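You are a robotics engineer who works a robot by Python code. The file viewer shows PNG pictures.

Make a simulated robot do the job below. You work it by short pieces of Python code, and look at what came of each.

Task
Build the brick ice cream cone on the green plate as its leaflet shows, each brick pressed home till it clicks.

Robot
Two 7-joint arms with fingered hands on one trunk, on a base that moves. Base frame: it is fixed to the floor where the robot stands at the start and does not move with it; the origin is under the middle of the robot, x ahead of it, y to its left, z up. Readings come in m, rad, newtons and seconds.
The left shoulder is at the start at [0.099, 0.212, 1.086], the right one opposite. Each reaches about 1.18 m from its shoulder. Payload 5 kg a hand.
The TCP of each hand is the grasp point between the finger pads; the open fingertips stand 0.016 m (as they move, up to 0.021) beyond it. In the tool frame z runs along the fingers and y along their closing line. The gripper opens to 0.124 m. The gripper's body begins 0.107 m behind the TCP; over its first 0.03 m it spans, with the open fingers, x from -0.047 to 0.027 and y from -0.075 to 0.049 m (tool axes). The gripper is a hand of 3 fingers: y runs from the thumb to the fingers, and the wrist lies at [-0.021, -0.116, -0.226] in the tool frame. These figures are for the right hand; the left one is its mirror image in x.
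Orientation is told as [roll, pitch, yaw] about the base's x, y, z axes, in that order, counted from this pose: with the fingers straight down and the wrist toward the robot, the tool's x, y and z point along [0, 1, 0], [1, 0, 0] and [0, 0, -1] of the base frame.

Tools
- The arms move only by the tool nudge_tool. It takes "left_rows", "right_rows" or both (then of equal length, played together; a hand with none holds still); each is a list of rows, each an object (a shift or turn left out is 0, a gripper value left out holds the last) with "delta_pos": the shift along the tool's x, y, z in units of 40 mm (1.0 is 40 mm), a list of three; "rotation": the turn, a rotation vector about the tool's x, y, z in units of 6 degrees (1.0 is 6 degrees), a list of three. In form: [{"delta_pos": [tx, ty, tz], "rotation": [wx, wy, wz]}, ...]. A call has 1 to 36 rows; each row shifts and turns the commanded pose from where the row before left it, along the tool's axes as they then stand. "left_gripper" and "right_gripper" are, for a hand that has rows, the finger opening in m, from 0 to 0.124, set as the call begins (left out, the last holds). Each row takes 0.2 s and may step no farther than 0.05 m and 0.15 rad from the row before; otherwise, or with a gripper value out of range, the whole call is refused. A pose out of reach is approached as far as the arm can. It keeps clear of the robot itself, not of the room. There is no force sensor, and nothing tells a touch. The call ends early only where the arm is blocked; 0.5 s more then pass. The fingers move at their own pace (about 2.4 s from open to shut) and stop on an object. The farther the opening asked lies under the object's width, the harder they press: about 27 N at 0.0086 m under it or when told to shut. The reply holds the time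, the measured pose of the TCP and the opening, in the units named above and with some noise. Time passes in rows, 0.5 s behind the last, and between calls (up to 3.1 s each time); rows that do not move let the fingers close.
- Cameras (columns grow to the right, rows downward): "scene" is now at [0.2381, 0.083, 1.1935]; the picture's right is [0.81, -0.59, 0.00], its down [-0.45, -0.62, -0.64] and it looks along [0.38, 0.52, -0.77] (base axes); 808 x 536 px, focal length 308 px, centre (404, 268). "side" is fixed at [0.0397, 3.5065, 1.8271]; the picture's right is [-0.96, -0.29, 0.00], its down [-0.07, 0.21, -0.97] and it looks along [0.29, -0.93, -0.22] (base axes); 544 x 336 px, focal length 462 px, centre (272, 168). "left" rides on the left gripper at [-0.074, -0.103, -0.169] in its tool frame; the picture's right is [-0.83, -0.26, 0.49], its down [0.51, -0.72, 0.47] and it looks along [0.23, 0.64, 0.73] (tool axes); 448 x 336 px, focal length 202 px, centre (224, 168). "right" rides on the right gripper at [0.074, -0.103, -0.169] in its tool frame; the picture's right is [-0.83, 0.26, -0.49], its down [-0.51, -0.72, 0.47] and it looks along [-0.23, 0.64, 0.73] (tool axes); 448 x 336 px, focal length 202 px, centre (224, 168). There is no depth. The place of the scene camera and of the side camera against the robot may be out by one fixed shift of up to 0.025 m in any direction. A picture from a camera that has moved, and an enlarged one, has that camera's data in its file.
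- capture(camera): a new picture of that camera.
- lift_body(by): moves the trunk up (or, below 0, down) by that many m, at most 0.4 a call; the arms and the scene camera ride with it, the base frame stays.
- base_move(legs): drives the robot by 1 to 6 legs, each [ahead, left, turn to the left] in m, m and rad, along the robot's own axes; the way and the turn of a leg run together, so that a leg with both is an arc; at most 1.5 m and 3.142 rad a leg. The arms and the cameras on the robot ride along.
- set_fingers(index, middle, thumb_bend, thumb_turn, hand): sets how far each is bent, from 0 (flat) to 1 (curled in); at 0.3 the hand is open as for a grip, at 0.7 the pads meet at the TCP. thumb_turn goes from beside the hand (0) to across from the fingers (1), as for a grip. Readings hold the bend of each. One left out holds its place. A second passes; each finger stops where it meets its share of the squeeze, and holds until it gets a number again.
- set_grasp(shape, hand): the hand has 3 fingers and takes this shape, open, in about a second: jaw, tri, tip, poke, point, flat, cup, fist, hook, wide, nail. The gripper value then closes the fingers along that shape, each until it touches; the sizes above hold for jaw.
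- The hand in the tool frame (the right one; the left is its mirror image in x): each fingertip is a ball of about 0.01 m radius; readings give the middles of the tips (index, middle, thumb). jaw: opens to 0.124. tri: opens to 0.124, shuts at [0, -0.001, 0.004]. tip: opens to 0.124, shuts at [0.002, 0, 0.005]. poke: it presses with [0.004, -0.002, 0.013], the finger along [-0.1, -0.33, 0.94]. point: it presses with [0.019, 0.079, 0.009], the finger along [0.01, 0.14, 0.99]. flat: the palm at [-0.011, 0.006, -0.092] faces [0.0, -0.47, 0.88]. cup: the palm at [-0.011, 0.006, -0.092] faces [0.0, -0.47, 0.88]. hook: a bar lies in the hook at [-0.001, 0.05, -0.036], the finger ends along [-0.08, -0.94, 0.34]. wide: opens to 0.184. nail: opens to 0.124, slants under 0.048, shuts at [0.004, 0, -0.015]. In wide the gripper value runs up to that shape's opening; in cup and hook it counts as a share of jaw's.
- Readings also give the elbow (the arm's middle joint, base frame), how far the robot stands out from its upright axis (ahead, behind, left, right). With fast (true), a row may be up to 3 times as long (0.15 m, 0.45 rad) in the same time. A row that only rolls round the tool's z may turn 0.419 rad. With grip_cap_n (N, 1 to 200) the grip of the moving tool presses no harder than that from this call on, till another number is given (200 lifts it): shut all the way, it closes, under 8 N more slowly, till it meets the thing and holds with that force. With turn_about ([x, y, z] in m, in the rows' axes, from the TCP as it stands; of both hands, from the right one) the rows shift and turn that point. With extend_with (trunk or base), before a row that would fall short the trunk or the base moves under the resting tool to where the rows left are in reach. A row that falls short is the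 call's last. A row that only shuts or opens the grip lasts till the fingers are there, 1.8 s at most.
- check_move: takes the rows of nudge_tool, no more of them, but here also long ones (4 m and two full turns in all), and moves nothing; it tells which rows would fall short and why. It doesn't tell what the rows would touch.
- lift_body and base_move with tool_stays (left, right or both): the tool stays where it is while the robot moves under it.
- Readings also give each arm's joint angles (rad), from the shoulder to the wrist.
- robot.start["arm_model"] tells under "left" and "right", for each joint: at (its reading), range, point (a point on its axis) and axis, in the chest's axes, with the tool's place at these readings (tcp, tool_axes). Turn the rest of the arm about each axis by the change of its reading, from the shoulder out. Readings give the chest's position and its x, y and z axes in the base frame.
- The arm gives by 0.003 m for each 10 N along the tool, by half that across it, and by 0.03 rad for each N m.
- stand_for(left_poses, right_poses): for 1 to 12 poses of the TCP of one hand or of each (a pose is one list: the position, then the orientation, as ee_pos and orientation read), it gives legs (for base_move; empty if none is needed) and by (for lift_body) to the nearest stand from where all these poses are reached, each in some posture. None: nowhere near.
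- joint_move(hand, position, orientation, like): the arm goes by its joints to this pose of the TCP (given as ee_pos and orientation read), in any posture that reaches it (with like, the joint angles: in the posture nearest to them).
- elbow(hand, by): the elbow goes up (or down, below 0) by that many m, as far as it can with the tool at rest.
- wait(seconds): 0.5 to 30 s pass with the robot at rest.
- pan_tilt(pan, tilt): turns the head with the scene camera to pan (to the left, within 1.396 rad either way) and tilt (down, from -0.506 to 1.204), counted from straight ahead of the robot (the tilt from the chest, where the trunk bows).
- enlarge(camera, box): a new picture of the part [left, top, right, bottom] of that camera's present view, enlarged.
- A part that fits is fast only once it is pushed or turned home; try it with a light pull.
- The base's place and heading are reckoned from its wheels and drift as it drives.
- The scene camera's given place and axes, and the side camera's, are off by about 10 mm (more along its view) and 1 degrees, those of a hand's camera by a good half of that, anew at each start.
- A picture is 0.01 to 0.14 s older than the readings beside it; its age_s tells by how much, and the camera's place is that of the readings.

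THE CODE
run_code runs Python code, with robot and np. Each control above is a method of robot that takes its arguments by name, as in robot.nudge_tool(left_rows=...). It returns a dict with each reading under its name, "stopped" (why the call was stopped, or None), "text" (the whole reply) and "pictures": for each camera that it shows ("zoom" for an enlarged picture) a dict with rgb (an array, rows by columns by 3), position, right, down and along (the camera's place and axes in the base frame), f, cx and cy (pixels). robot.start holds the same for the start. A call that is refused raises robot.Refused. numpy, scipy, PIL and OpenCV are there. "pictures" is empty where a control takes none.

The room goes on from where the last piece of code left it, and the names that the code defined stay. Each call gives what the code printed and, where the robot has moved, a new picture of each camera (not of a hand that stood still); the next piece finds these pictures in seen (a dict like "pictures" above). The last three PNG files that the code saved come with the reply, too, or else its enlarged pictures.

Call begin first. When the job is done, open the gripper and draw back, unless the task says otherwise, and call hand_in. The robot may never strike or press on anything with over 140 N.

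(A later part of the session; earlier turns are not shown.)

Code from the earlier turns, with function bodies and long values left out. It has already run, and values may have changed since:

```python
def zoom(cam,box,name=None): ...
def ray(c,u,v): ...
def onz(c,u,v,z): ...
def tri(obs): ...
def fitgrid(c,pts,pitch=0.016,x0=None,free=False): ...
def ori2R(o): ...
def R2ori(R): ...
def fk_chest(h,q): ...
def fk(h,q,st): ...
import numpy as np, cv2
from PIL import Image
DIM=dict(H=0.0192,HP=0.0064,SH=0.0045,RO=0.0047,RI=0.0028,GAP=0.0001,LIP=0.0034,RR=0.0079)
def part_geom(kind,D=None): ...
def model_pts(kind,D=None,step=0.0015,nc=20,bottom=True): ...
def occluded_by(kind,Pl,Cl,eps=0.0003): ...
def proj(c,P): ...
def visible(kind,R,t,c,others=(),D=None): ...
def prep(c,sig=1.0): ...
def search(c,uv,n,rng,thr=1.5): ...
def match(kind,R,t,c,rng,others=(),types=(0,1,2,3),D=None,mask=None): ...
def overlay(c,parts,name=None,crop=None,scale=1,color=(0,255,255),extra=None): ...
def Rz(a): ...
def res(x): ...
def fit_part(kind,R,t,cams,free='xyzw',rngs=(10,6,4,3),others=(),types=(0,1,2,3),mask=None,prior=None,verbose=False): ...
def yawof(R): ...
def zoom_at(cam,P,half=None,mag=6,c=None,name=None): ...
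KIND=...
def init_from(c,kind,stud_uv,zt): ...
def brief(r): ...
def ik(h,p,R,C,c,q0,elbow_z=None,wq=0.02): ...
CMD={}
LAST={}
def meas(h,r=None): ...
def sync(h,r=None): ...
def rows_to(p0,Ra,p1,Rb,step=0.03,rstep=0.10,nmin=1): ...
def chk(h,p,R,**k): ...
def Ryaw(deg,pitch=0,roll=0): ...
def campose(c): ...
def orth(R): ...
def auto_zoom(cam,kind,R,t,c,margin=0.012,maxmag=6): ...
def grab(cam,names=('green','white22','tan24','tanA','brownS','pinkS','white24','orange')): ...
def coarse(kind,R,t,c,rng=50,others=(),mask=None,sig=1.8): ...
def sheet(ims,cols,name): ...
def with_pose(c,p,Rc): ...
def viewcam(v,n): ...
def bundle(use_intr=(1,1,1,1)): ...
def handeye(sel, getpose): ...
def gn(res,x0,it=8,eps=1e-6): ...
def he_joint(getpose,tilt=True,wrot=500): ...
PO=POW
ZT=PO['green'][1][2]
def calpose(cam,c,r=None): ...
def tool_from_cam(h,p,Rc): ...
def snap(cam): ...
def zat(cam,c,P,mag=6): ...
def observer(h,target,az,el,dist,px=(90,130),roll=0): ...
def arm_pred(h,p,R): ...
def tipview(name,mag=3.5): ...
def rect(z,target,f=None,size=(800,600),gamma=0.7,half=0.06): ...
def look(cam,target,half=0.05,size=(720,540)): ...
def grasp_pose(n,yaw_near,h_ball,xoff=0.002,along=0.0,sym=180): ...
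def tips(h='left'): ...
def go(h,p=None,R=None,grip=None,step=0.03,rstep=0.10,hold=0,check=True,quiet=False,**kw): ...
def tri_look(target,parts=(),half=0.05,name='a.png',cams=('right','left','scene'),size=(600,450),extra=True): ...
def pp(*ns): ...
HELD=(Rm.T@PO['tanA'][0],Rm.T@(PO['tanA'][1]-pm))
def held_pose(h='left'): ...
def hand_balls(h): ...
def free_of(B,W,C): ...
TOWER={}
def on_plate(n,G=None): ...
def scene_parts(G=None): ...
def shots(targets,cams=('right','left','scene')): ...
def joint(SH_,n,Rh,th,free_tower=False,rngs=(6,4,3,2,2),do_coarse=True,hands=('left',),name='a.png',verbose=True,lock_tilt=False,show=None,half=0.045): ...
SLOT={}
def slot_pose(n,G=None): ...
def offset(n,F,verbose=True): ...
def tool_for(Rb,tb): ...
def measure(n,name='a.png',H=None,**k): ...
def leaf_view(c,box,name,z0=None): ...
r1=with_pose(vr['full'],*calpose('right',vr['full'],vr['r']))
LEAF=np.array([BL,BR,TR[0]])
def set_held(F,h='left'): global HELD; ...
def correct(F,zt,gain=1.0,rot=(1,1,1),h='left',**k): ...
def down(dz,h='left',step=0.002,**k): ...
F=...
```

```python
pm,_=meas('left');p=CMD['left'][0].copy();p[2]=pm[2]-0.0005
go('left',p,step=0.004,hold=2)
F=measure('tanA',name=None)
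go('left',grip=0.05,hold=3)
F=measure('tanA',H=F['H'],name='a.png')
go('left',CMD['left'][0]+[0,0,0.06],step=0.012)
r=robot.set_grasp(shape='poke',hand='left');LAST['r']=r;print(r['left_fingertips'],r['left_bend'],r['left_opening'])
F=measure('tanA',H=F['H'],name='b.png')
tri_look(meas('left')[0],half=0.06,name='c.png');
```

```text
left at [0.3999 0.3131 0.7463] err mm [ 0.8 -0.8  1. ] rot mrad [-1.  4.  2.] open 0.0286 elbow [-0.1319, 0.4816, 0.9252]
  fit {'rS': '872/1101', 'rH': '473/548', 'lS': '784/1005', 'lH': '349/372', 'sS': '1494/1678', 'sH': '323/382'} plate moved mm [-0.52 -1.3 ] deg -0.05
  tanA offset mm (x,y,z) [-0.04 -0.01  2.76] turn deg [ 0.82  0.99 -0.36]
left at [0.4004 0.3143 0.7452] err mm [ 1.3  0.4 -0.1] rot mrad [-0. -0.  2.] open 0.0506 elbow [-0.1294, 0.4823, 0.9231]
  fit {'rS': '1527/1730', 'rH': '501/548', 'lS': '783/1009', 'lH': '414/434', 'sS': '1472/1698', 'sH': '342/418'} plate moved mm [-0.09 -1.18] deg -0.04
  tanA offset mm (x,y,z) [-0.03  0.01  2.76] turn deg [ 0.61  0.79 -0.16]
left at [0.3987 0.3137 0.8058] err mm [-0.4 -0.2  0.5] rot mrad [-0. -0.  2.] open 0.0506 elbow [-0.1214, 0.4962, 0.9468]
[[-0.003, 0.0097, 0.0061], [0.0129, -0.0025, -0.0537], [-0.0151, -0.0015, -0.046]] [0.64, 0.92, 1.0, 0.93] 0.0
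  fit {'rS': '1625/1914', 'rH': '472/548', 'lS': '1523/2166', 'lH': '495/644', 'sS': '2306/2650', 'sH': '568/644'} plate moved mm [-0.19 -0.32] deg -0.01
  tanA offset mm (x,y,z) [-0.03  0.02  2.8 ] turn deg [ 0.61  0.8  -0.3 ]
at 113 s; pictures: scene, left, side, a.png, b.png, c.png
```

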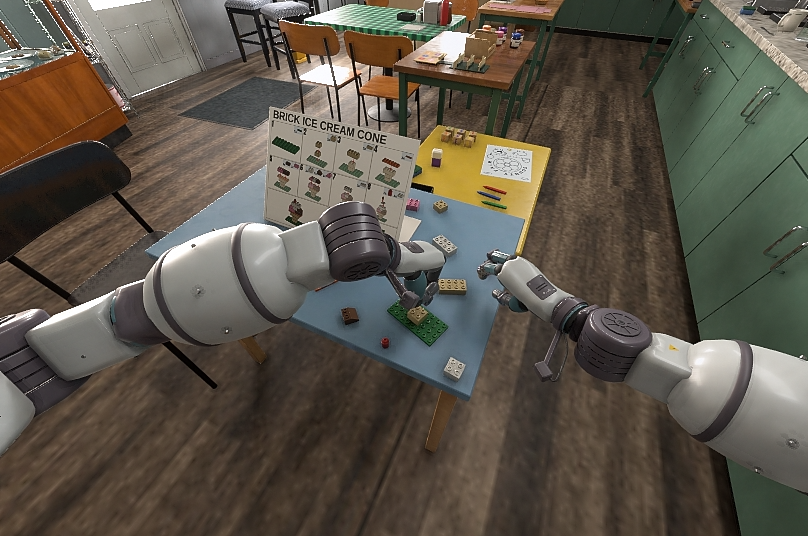

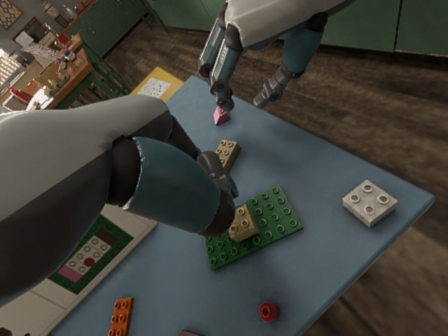

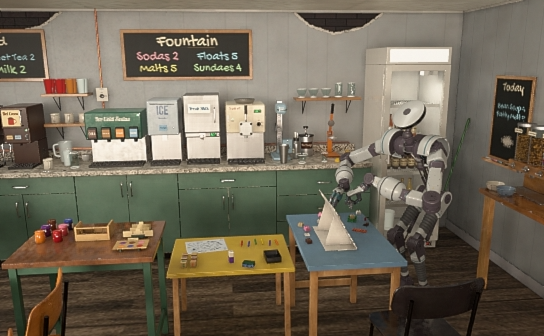

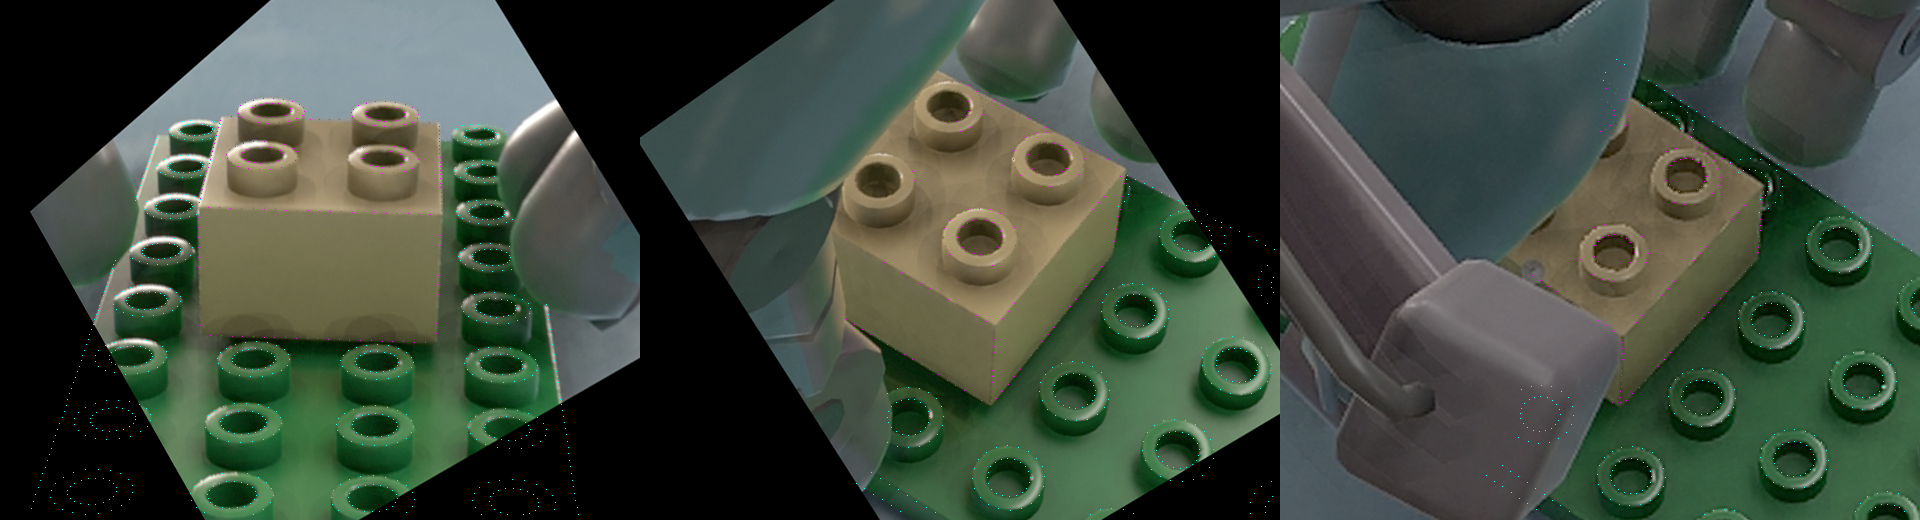

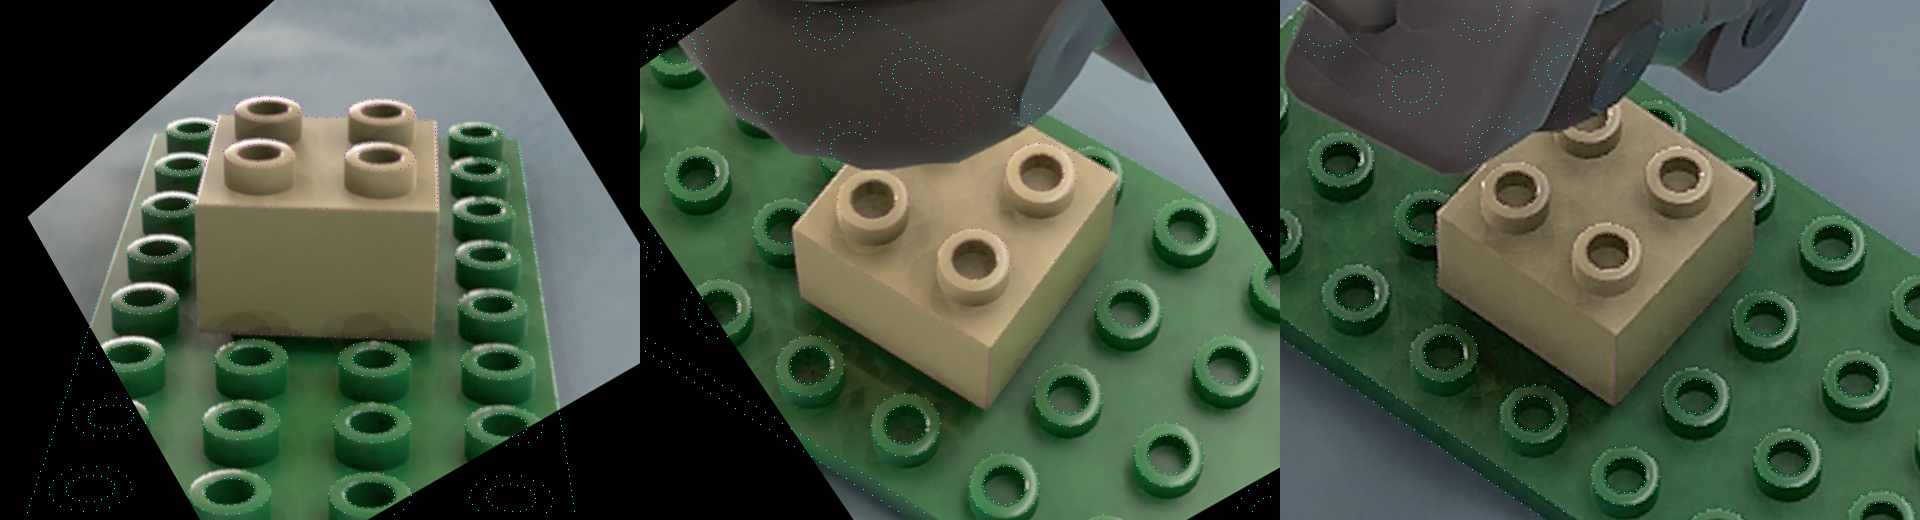

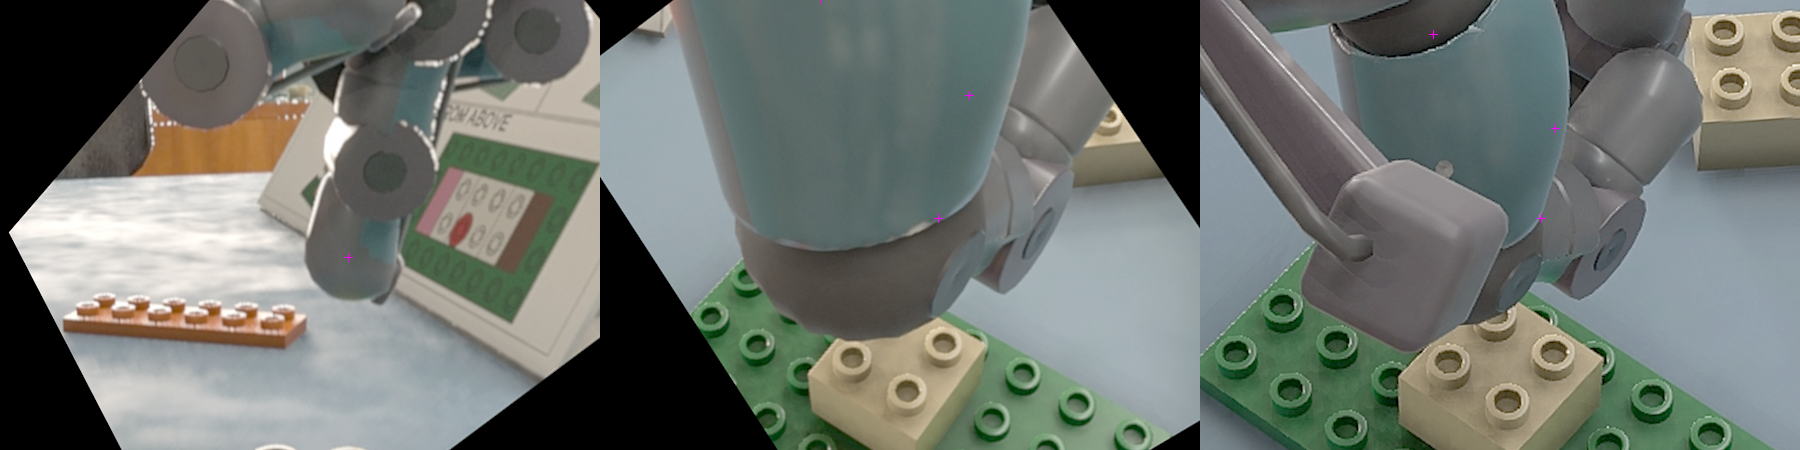

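```python
PO['green']=F['G']
Rt_=Ryaw(np.degrees(yawof(PO['green'][0]))+90)
tipP=np.array([-0.003,0.0097,0.006])
top=F['H'][1]+[0,0,DIM['H']+DIM['SH']]
pc_=top+[0,0,0.008]-Rt_@tipP
go('left',pc_+[0,0,0.006],Rt_,step=0.012,hold=2);print(tips()[0]-top)
ims=tri_look(top,[(KIND['tanA'],*F['H'])],half=0.04,name=None)
go('left',pc_-[0,0,0.002],step=0.002,hold=1)
ims+=tri_look(top,[(KIND['tanA'],*F['H'])],half=0.04,name=None);sheet(ims,3,'a.png')
def measure_r(n,H,name='b.png',cams=('right','scene'),**k):
    Rh,th=H;S_=shots([(th+[0,0,0.004],0.03),(PO['green'][1]+[0,0,0.01],0.06)],cams=cams)
    F=joint(S_,n,Rh,th,name=name,**k);F['S']=S_;F['d'],F['rv']=offset(n,F);return F
for i in range(4):
    down(0.003);F=measure_r('tanA',F['H']);print('   tip',LAST['r']['left_fingertips'][0])
    if F['d'][2]<0.0005 or np.abs(F['rv']).max()>0.05: break
```

```text
left at [0.3905 0.3195 0.772 ] err mm [-0.1  0.8 -0.5] rot mrad [1. 3. 2.] open 0.0 elbow [-0.1325, 0.4946, 0.94]
[-0.0076 -0.0004  0.0152]
left at [0.3909 0.3207 0.7662] err mm [0.3 2.  1.7] rot mrad [2. 0. 2.] open 0.0 elbow [-0.1336, 0.4906, 0.9358]
left at [0.3915 0.3184 0.762 ] err mm [ 0.9 -0.3  0.5] rot mrad [1. 2. 2.] open 0.0 elbow [-0.1356, 0.4942, 0.9367]
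  fit {'rS': '1551/1868', 'rH': '322/438', 'sS': '1655/1982', 'sH': '293/382'} plate moved mm [-2.37 -0.04] deg 0.18
  tanA offset mm (x,y,z) [-0.07 -0.01  2.47] turn deg [ 0.14 -2.48 -0.14]
   tip [-0.0048, -0.0006, 0.0035]
left at [0.3907 0.318  0.7617] err mm [ 0.1 -0.7  3.2] rot mrad [-2. -2.  1.] open 0.0 elbow [-0.1372, 0.4907, 0.9349]
  fit {'rS': '1534/1852', 'rH': '313/432', 'sS': '1622/1960', 'sH': '303/386'} plate moved mm [-2.34 -0.01] deg 0.18
  tanA offset mm (x,y,z) [-0.02  0.18  2.15] turn deg [ 1.87 -2.82 -0.09]
   tip [-0.0048, -0.0006, 0.0035]
left at [0.3929 0.3182 0.7612] err mm [ 2.3 -0.5  5.7] rot mrad [-2. -4. -1.] open 0.0 elbow [-0.1364, 0.4909, 0.9326]
  fit {'rS': '1578/1886', 'rH': '272/388', 'sS': '1608/1990', 'sH': '307/434'} plate moved mm [-2.17 -0.27] deg 0.15
  tanA offset mm (x,y,z) [-0.05  0.17  1.39] turn deg [ 4.09 -0.65 -0.01]
   tip [-0.0053, 0.0007, 0.0047]
at 119 s; pictures: scene, left, side, a.png, b.png
```

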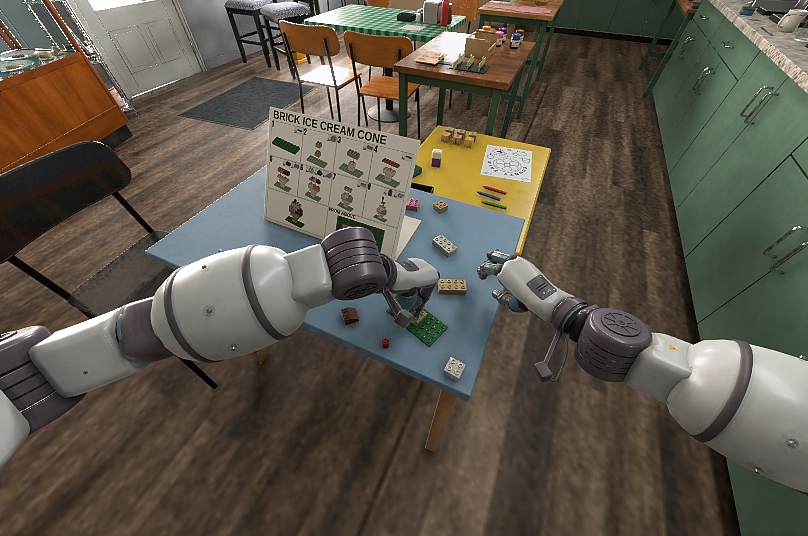

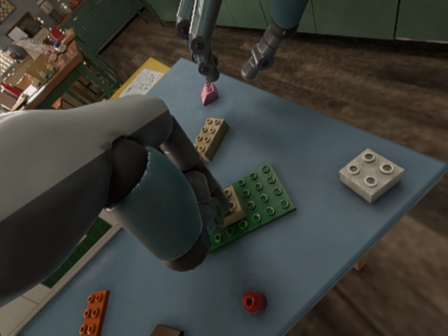

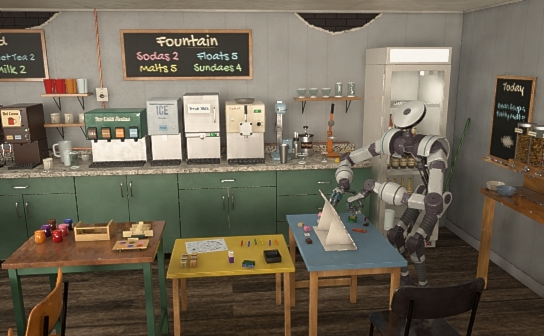

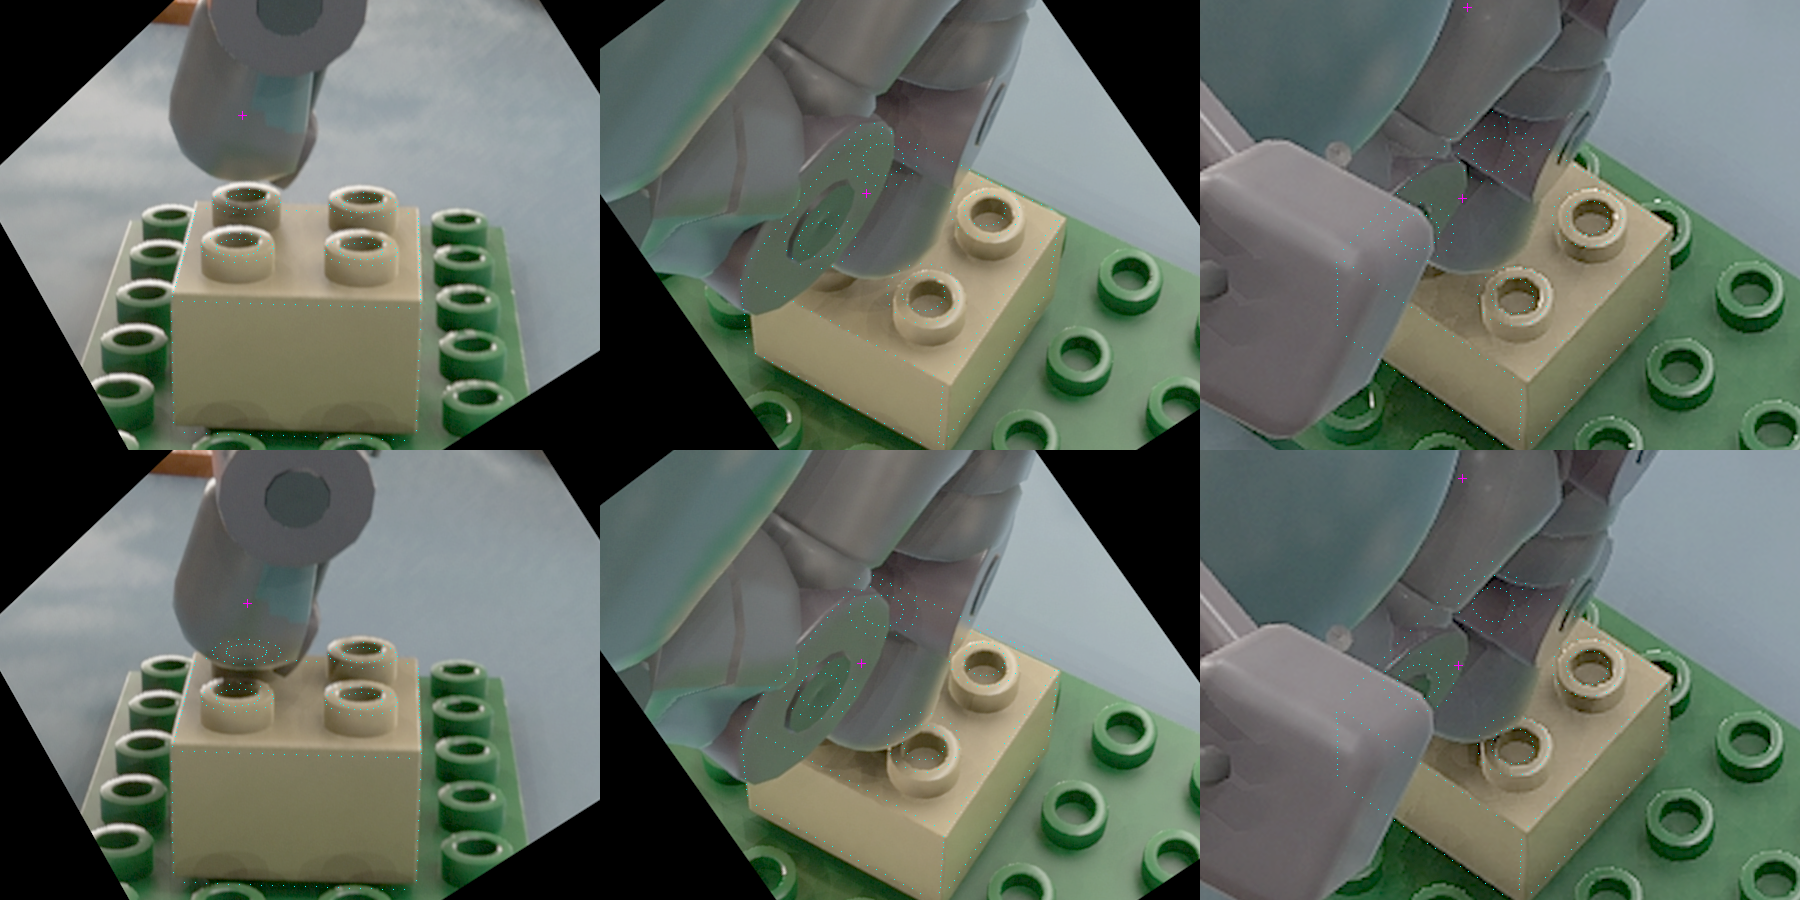

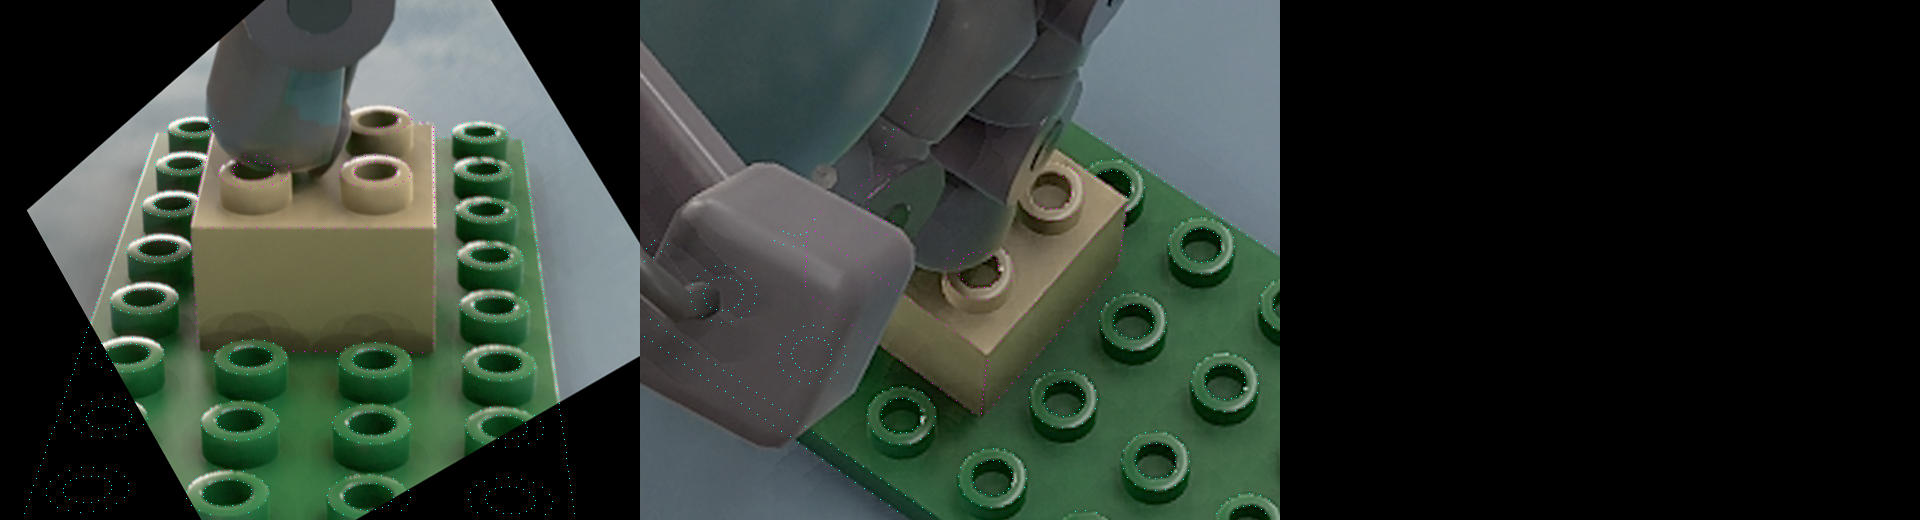

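```python
go('left',CMD['left'][0]+[0,0,0.018],step=0.004,hold=2)
F=measure_r('tanA',F['H'],name=None);PO['green']=F['G']
tipP=np.array(LAST['r']['left_fingertips'][0]);print(tipP)
tipP=np.array([-0.0045,0.0015,0.0045])
top=slot_pose('tanA')[1]+[0,0,DIM['H']+DIM['SH']+F['d'][2]]
pc_=top+[-0.001,0.004,0.008]-Rt_@tipP
go('left',pc_+[0,0,0.005],Rt_,step=0.005,hold=2);print(tips()[0]-top)
go('left',pc_-[0,0,0.002],step=0.002,hold=1)
for i in range(4):
    down(0.003);F=measure_r('tanA',F['H']);print('   tip',tips()[0]-top)
    if F['d'][2]<0.0003 or np.abs(F['rv']).max()>0.09: break
```

```text
left at [0.3925 0.3181 0.7749] err mm [ 1.9 -0.6  1.4] rot mrad [-1. -0.  1.] open 0.0 elbow [-0.1329, 0.4944, 0.9386]
  fit {'rS': '1635/1952', 'rH': '447/520', 'sS': '1778/2178', 'sH': '383/516'} plate moved mm [-0.6   1.21] deg 0.02
  tanA offset mm (x,y,z) [-0.02  0.19  0.87] turn deg [3.57 0.46 0.05]
[-0.0036  0.003   0.0041]
left at [0.399  0.3268 0.7689] err mm [1.9 0.8 0.8] rot mrad [-1. -0.  1.] open 0.0 elbow [-0.1349, 0.494, 0.9387]
[0.0023 0.0058 0.0142]
left at [0.3983 0.3266 0.7649] err mm [1.2 0.6 3.8] rot mrad [-1. -4.  1.] open 0.0 elbow [-0.1274, 0.4951, 0.9336]
left at [0.3991 0.3259 0.7598] err mm [ 2.  -0.1  1.7] rot mrad [-1. -0.  1.] open 0.0 elbow [-0.131, 0.4873, 0.9361]
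  fit {'rS': '1660/1971', 'rH': '336/418', 'sS': '1810/2168', 'sH': '362/492'} plate moved mm [1.02 0.49] deg -0.15
  tanA offset mm (x,y,z) [-0.04  0.09  0.31] turn deg [0.54 0.88 0.  ]
   tip [-0.0001  0.0031  0.0056]
left at [0.4    0.3257 0.7592] err mm [ 2.9 -0.3  4.1] rot mrad [-2. -4.  1.] open 0.0 elbow [-0.1308, 0.4925, 0.9373]
  fit {'rS': '1618/1972', 'rH': '352/414', 'sS': '1821/2156', 'sH': '367/482'} plate moved mm [1.24 0.51] deg -0.15
  tanA offset mm (x,y,z) [-0.    0.03  0.02] turn deg [-0.07  0.11  0.06]
   tip [-0.0012  0.0032  0.0055]
at 124 s; pictures: scene, left, side, b.png
```

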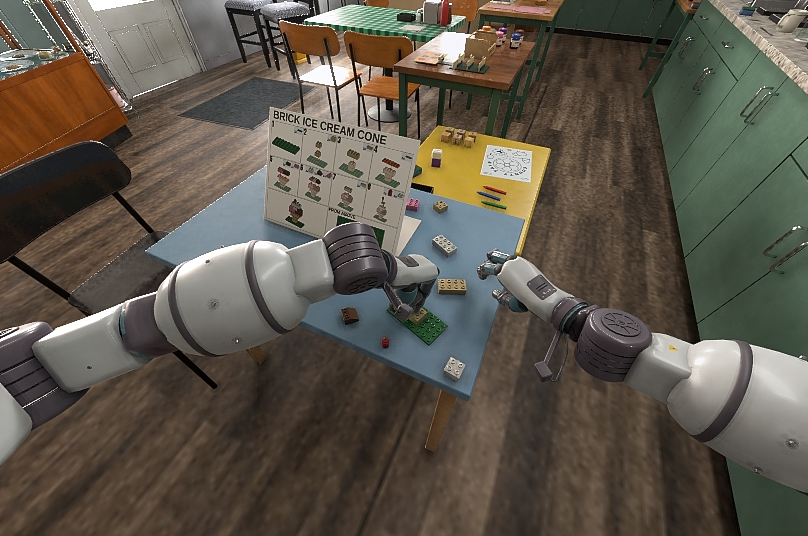

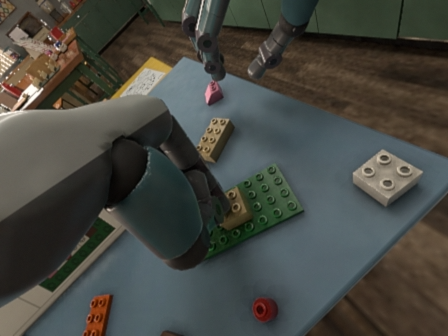

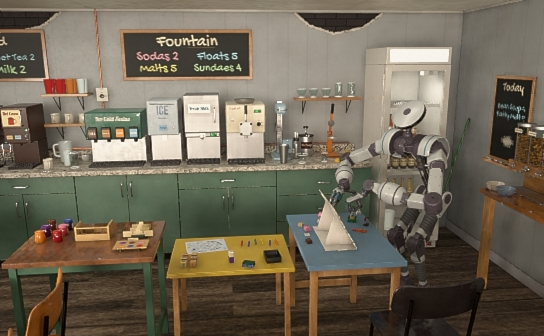

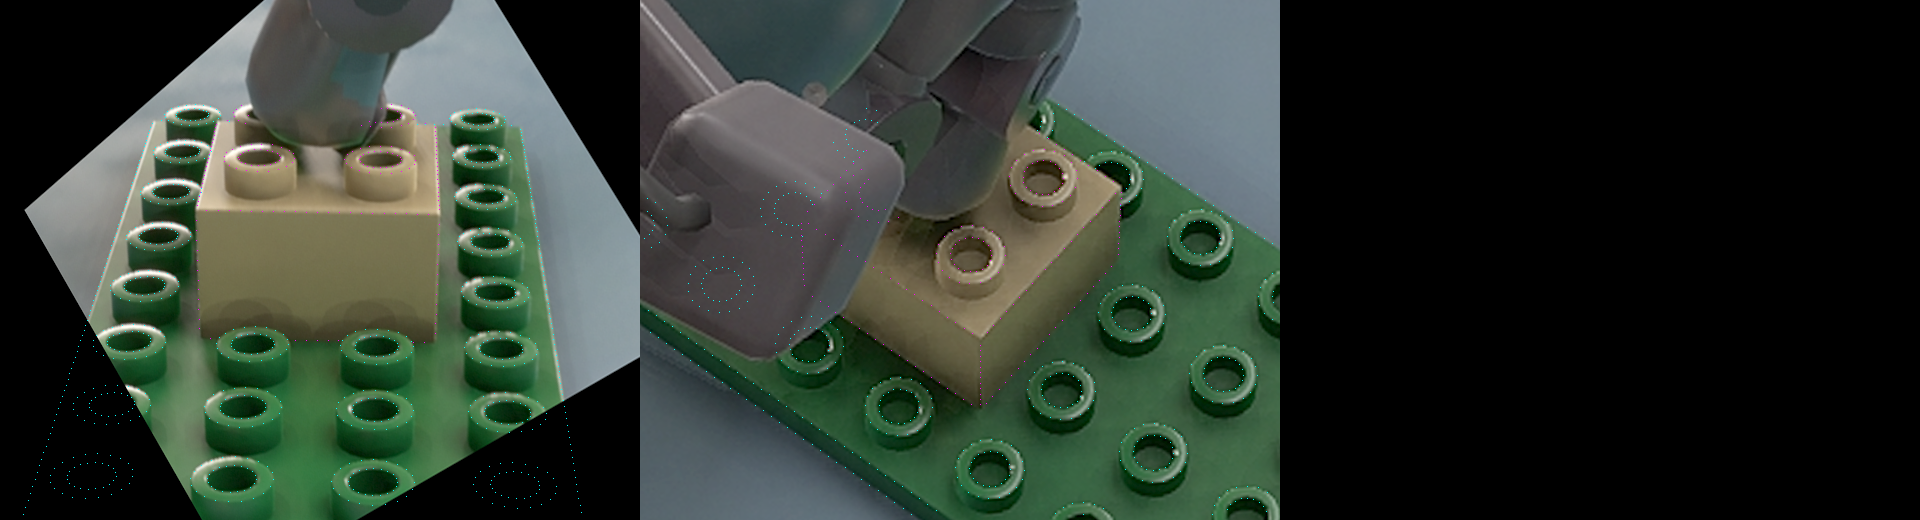

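```python
down(0.005);F=measure_r('tanA',F['H'],name=None)
go('left',CMD['left'][0]+[0,0,0.014],step=0.004)
go('left',CMD['left'][0]+[0,0,0.06],step=0.02)
r=robot.set_grasp(shape='jaw',hand='left');LAST['r']=r
go('left',grip=0.05,hold=2)
PO['green']=F['G'];F=measure('tanA',H=F['H']);PO['green']=F['G'];print(PO['green'][1])
TOWER['tanA']=SLOT['tanA']
pg,Rg=grasp_pose('tanB',0,0.0135,sym=90);print(pg,np.degrees(R2ori(Rg)))
for w in(-6.9,83.1,-96.9): print(w,arm_pred('left',pg,Ryaw(w)),'|',arm_pred('right',pg,Ryaw(w)))
```

```text
left at [0.3984 0.3255 0.7601] err mm [ 1.3 -0.5 10. ] rot mrad [-3. -8.  2.] open 0.0 elbow [-0.1317, 0.4939, 0.9339]
  fit {'rS': '1640/1973', 'rH': '352/426', 'sS': '1803/2158', 'sH': '371/486'} plate moved mm [0.79 0.38] deg -0.13
  tanA offset mm (x,y,z) [-0.    0.02  0.01] turn deg [-0.08  0.09 -0.05]
left at [0.3969 0.3272 0.7634] err mm [-0.2  1.2 -0.7] rot mrad [0. 0. 2.] open 0.0 elbow [-0.1304, 0.4961, 0.9381]
left at [0.3959 0.325  0.8252] err mm [-1.2 -1.   1.1] rot mrad [0. 0. 2.] open 0.0 elbow [-0.1205, 0.5066, 0.9595]
left at [0.3959 0.3251 0.8251] err mm [-1.2 -0.9  1. ] rot mrad [0. 0. 2.] open 0.0499 elbow [-0.1205, 0.5066, 0.9595]
  fit {'rS': '1683/2015', 'rH': '486/520', 'lS': '1546/1887', 'lH': '629/644', 'sS': '2454/2554', 'sH': '631/644'} plate moved mm [2.44 0.94] deg -0.29
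  tanA offset mm (x,y,z) [ 0.02  0.02 -0.02] turn deg [-0.12 -0.01 -0.08]
[0.4032 0.319  0.7202]
[0.7216 0.5495 0.7377] [ 0.     0.    -6.905]
-6.9 err 0.70 margin 0.12 elbow [0.24 0.35 1.08] wrist [0.6  0.58 0.96] | err 0.00 margin 0.43 elbow [0.45 0.13 0.97] wrist [0.6  0.54 0.96]
83.1 err 0.66 margin 0.04 elbow [0.28 0.27 1.08] wrist [0.68 0.43 0.96] | err 0.00 margin 0.76 elbow [0.55 0.03 1.01] wrist [0.73 0.43 0.96]
-96.9 err 12.98 margin 0.12 elbow [0.25 0.34 1.1 ] wrist [0.62 0.57 1.  ] | err 9.04 margin 0.12 elbow [0.42 0.21 1.09] wrist [0.65 0.57 0.99]
at 131 s; pictures: scene, left, side, a.png
```

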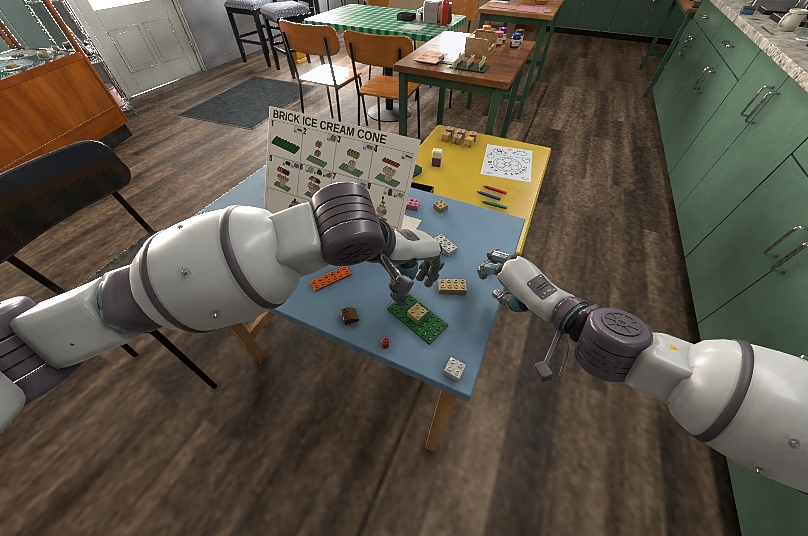

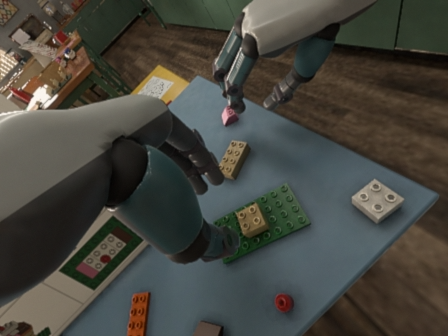

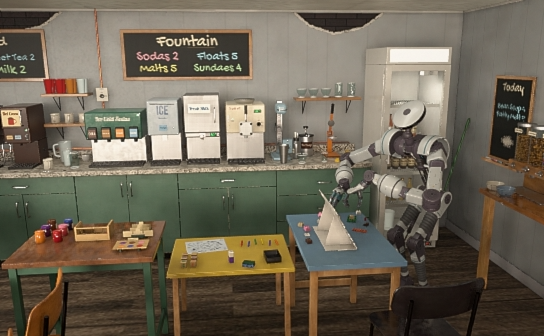

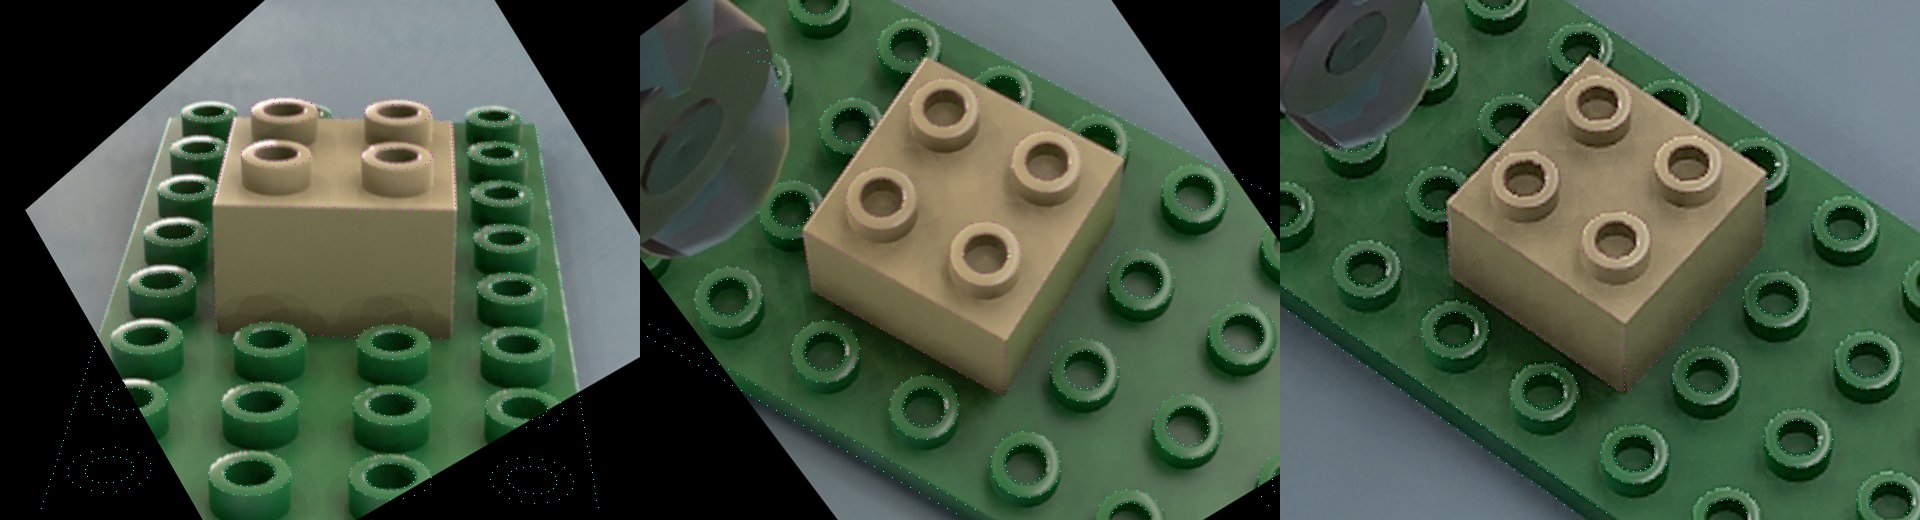

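```python
go('right',[0.60,0.24,0.95],Ryaw(85,-20));go('right',[0.58,0.26,1.08],Ryaw(80,-15))
go('left',[0.33,0.36,0.95],Ryaw(5));go('left',[0.26,0.40,1.08],Ryaw(10,-10))
r=robot.pan_tilt(pan=-1.39,tilt=0.9);LAST['r']=r;c1=robot.capture(camera='scene')['pictures']['scene'];Image.fromarray(c1['rgb']).save('a.png')
r=robot.pan_tilt(pan=-0.7,tilt=1.2);LAST['r']=r;c2=robot.capture(camera='scene')['pictures']['scene'];Image.fromarray(c2['rgb']).save('b.png')
zoom('side',[330,140,510,320],'c.png');brief(r)
```

```text
right at [0.5977 0.2387 0.9497] err mm [-2.3 -1.3 -0.3] rot mrad [-1.  0. -2.] open 0.03 elbow [0.6002, -0.3922, 1.1415]
right at [0.5773 0.2607 1.0803] err mm [-2.7  0.7  0.3] rot mrad [ 1. -2.  0.] open 0.03 elbow [0.6244, -0.3359, 1.1571]
left at [0.33   0.3601 0.9503] err mm [0.  0.1 0.3] rot mrad [ 0. -1. -3.] open 0.0499 elbow [-0.1725, 0.5406, 1.0359]
left at [0.2634 0.3995 1.0788] err mm [ 3.4 -0.5 -1.2] rot mrad [-2.  2.  1.] open 0.0499 elbow [-0.2657, 0.5476, 1.0953]
t 140.6 stopped None
left [0.2638, 0.3996, 1.0787] [-0.001, -0.174, 0.176] open 0.0499 elbow [-0.2657, 0.5476, 1.0953] q [1.634, 1.007, -0.808, 2.396, 1.199, -1.318, 0.607]
right [0.576, 0.2627, 1.0798] [-0.002, -0.263, 1.398] open 0.03 elbow [0.6253, -0.3366, 1.1596] q [1.826, 1.216, -1.091, 2.178, 1.248, -0.974, 0.466]
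chest [0.0004, -0.0622, 1.2094] [0.5749, 0.6463, -0.5019] base [-0.0385, -0.1107, 0.846] trunk [-0.395, 0.168] out [0.754, 0.273, 0.691, 0.737]
at 141 s; pictures: scene, right, left, side, a.png, b.png, c.png
```

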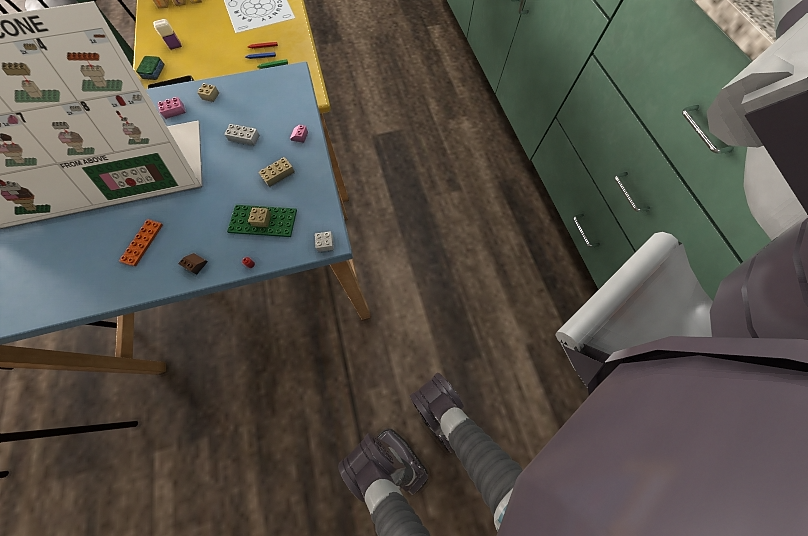

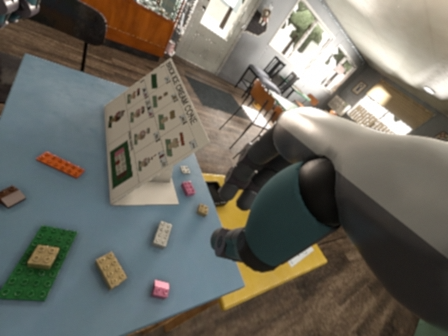

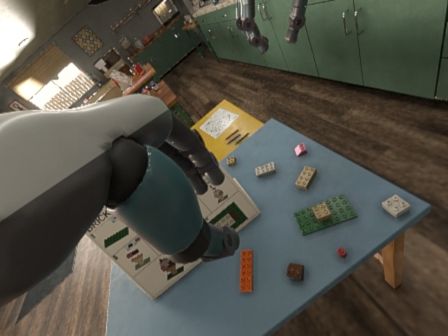

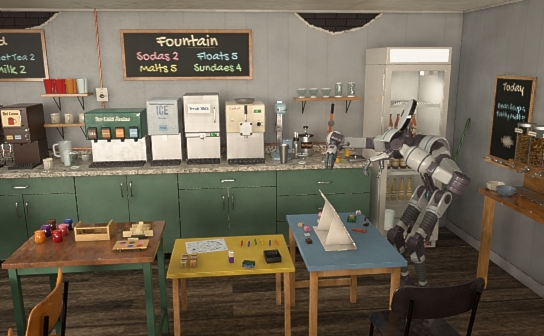

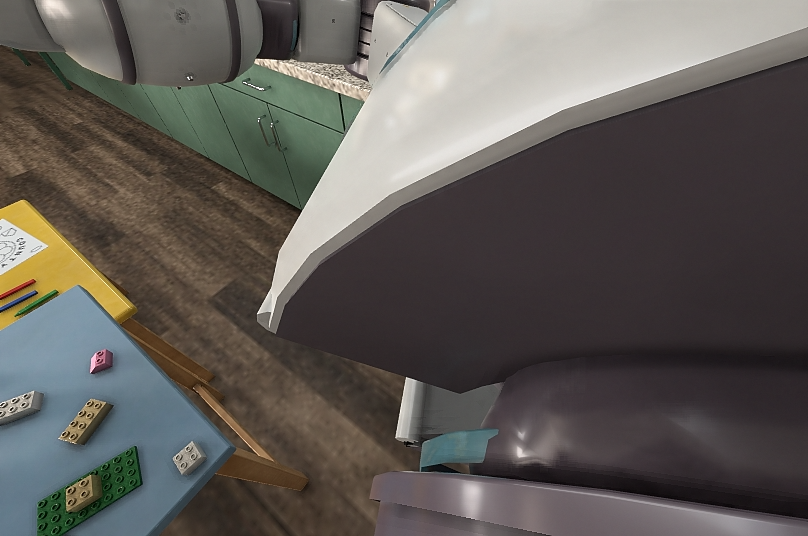

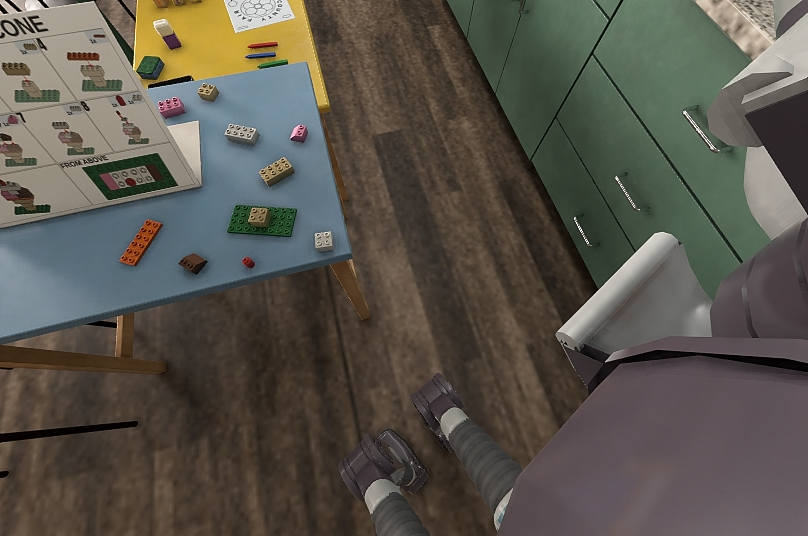

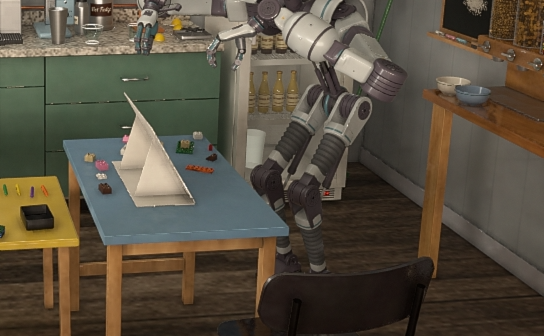

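```python
TH=np.radians(23.3);nV=np.array([np.cos(TH),np.sin(TH),0]);mV=np.array([-np.sin(TH),np.cos(TH),0])
def nm(p): return np.round([p@nV,p@mV,p[2]],3)
c2c=with_pose(c2,*calpose('scene',c2))
for uv in[(463,40),(530,160),(598,288),(365,318),(165,368)]: print('floor',uv,nm(onz(c2c,*uv,0)))
for uv in[(352,258),(308,61),(0,343),(331,111)]: print('table',uv,nm(onz(c2c,*uv,0.72)))
zs=zoom('side',[330,140,510,320])
for uv in[(235,205),(340,200),(120,205),(428,278)]: print('side',nm(onz(zs,*uv,0)))
for n in PO: print(n,nm(PO[n][1]))
print('leaf',nm(LEAF[0]),nm(LEAF[1]),nm(LEAF[2]),nm(onz(r1,178,188,ZT)),nm(onz(r1,172,153,ZT+0.002)))
st=LAST['r'];b0=np.array(st['robot x, y, heading']);Cl=Rz(-b0[2])@np.array(st['chest axes']).T;cl=Rz(-b0[2])@(np.array(st['chest position'])-[b0[0],b0[1],0])
def test_stand(bx,by,bh,L):
    C=Rz(bh)@Cl;c=Rz(bh)@cl+[bx,by,0];print('stand',bx,by,bh,nm(np.array([bx,by,0])))
    for h,n,p,R in L:
        q,e,P,m=ik(h,np.array(p),R,C,c,np.array([1.6,0.6,-1.3,1.8,0.8,-1.1,0.6]),elbow_z=1.0)
        print('  ',h,n,'err %.2f margin %.2f'%(e,m),'elbow nm',nm(P[3]),'wrist',nm(P[5]),q.round(1))
L=[('right',n,PO[n][1]+[0,0,0.018],Ryaw(w)) for n,w in[('tanB',83),('tanB',173),('pink23',123),('whiteP',115),('brown23',120),('pink23',213),('whiteP',205),('brown23',210)]]
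L+=[('left','tower',[0.403,0.319,z],Ryaw(4.6)) for z in(0.76,0.89)]+[('right','tower',[0.403,0.319,z],Ryaw(184.6)) for z in(0.76,0.89)]
L+=[('left',n,PO[n][1]+[0,0,0.018],Ryaw(w)) for n,w in[('tan24',46.6),('orange',81.7),('pinkS',-2.6),('brownS',69.2),('white22',17.2),('white24',-4.8)]]
L+=[('right','obs%d'%az,*observer('right',[0.403,0.319,0.78],az,20,0.25,roll=-35)) for az in(94.6,130)]
test_stand(0.66,-0.19,np.radians(105),L)
```

```text
floor (463, 40) [ 1.962 -0.942  0.   ]
floor (530, 160) [ 0.995 -0.975  0.   ]
floor (598, 288) [ 0.276 -0.986 -0.   ]
floor (365, 318) [0.41  0.028 0.   ]
floor (165, 368) [0.419 0.832 0.   ]
table (352, 258) [ 0.367 -0.016  0.72 ]
table (308, 61) [ 0.948 -0.018  0.72 ]
table (0, 343) [0.367 0.619 0.72 ]
table (331, 111) [ 0.76  -0.045  0.72 ]
side [-0.096 -0.964  0.   ]
side [-0.685 -0.969  0.   ]
side [ 0.515 -1.03   0.   ]
side [-0.676 -0.082  0.   ]
brownS [0.434 0.268 0.72 ]
orange [0.508 0.368 0.72 ]
pink23 [0.852 0.306 0.72 ]
pinkS [0.701 0.029 0.72 ]
tan24 [0.605 0.089 0.72 ]
tanA [0.589 0.17  0.72 ]
tanB [0.881 0.221 0.72 ]
white22 [0.414 0.019 0.72 ]
white24 [0.728 0.153 0.72 ]
green [0.497 0.133 0.72 ]
red [0.407 0.166 0.72 ]
whiteP [0.869 0.398 0.72 ]
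brown23 [0.881 0.527 0.72 ]
leaf [0.622 0.68  0.72 ] [0.618 0.253 0.72 ] [0.767 0.254 0.985] [0.807 0.253 0.72 ] [0.796 0.341 0.722]
stand 0.66 -0.19 1.8325957145940461 [ 0.531 -0.436  0.   ]
   right tanB err 0.00 margin 0.51 elbow nm [ 1.147 -0.208  1.   ] wrist [0.841 0.11  0.964] [ 1.4  0.9 -1.2  2.   0.5 -1.4  1.4]
   right tanB err 0.00 margin 0.81 elbow nm [ 1.155 -0.229  1.   ] wrist [0.992 0.181 0.964] [ 1.3  1.  -1.   1.7  1.5 -1.  -0.7]
   right pink23 err 0.00 margin 0.76 elbow nm [ 1.131 -0.176  1.   ] wrist [0.893 0.196 0.964] [ 1.4  0.9 -1.1  1.7  0.8 -1.   0.6]
   right whiteP err 0.00 margin 1.03 elbow nm [ 1.088 -0.113  1.   ] wrist [0.894 0.284 0.964] [ 1.5  0.7 -1.2  1.5  0.8 -1.   0.6]
   right brown23 err 0.00 margin 0.85 elbow nm [ 0.986 -0.021  1.   ] wrist [0.916 0.415 0.964] [ 1.6  0.5 -1.   0.9  0.9 -0.9  0.1]
   right pink23 err 0.00 margin 0.55 elbow nm [ 1.061 -0.083  1.   ] wrist [0.963 0.347 0.964] [ 1.5  0.7 -1.1  1.2  1.8 -1.5 -1.5]
   right whiteP err 0.00 margin 0.48 elbow nm [ 0.981 -0.018  1.   ] wrist [0.985 0.423 0.964] [ 1.6  0.4 -0.9  0.8  1.6 -1.5 -1.6]
   right brown23 err 6.56 margin 0.12 elbow nm [0.865 0.064 1.087] wrist [0.972 0.481 0.982] [ 1.8  0.2 -1.5  0.2  2.1 -1.4 -2. ]
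   left tower err 0.00 margin 0.52 elbow nm [ 0.01  -0.029  1.   ] wrist [0.394 0.191 0.985] [ 1.4  0.9 -1.1  2.   1.6 -1.1 -0.9]
   left tower err 0.00 margin 0.43 elbow nm [ 0.02  -0.018  1.   ] wrist [0.394 0.191 1.115] [ 1.4  0.9 -0.9  2.1  1.7 -1.4 -0.7]
   right tower err 0.00 margin 0.53 elbow nm [ 1.024 -0.049  1.   ] wrist [0.613 0.117 0.985] [ 1.6  0.6 -1.5  2.   1.1 -0.9  0. ]
   right tower err 0.00 margin 0.43 elbow nm [ 1.011 -0.039  1.   ] wrist [0.613 0.117 1.115] [ 1.6  0.5 -1.2  2.1  1.2 -1.2  0. ]
   left tan24 err 0.00 margin 0.31 elbow nm [0.052 0.01  1.   ] wrist [0.49  0.063 0.964] [ 1.5  0.8 -1.5  2.2  0.8 -0.9  0.5]
   left orange err 0.00 margin 0.80 elbow nm [0.07  0.025 1.   ] wrist [0.43  0.281 0.964] [ 1.5  0.8 -1.2  1.7  0.8 -1.   0.6]
   left pinkS err 0.00 margin 0.51 elbow nm [0.165 0.078 1.   ] wrist [0.606 0.099 0.964] [ 1.6  0.6 -1.6  2.   1.4 -0.9 -0.5]
   left brownS err 0.00 margin 0.56 elbow nm [-0.017 -0.062  1.   ] wrist [0.338 0.2   0.964] [ 1.3  1.  -1.1  2.   0.9 -0.9  0.3]
   left white22 err 0.00 margin 0.22 elbow nm [-0.079 -0.173  1.001] wrist [0.301 0.053 0.964] [ 0.8  1.2 -0.8  2.3  1.4 -1.  -0.7]
   left white24 err 0.00 margin 0.85 elbow nm [0.215 0.095 1.   ] wrist [0.636 0.226 0.964] [ 1.6  0.4 -1.4  1.7  1.6 -1.1 -0.9]
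   right obs94 err 0.01 margin 0.00 elbow nm [ 0.852 -0.31   0.737] wrist [ 0.466 -0.184  0.914] [ 0.7  0.3 -1.3  2.3 -1.3 -2.   1. ]
   right obs130 err 0.00 margin 0.08 elbow nm [ 1.089 -0.114  1.   ] wrist [ 0.655 -0.143  0.914] [ 1.6  0.7 -2.   2.4 -0.6 -1.7  1.6]
at 141 s; pictures: 692_zoom.png
```

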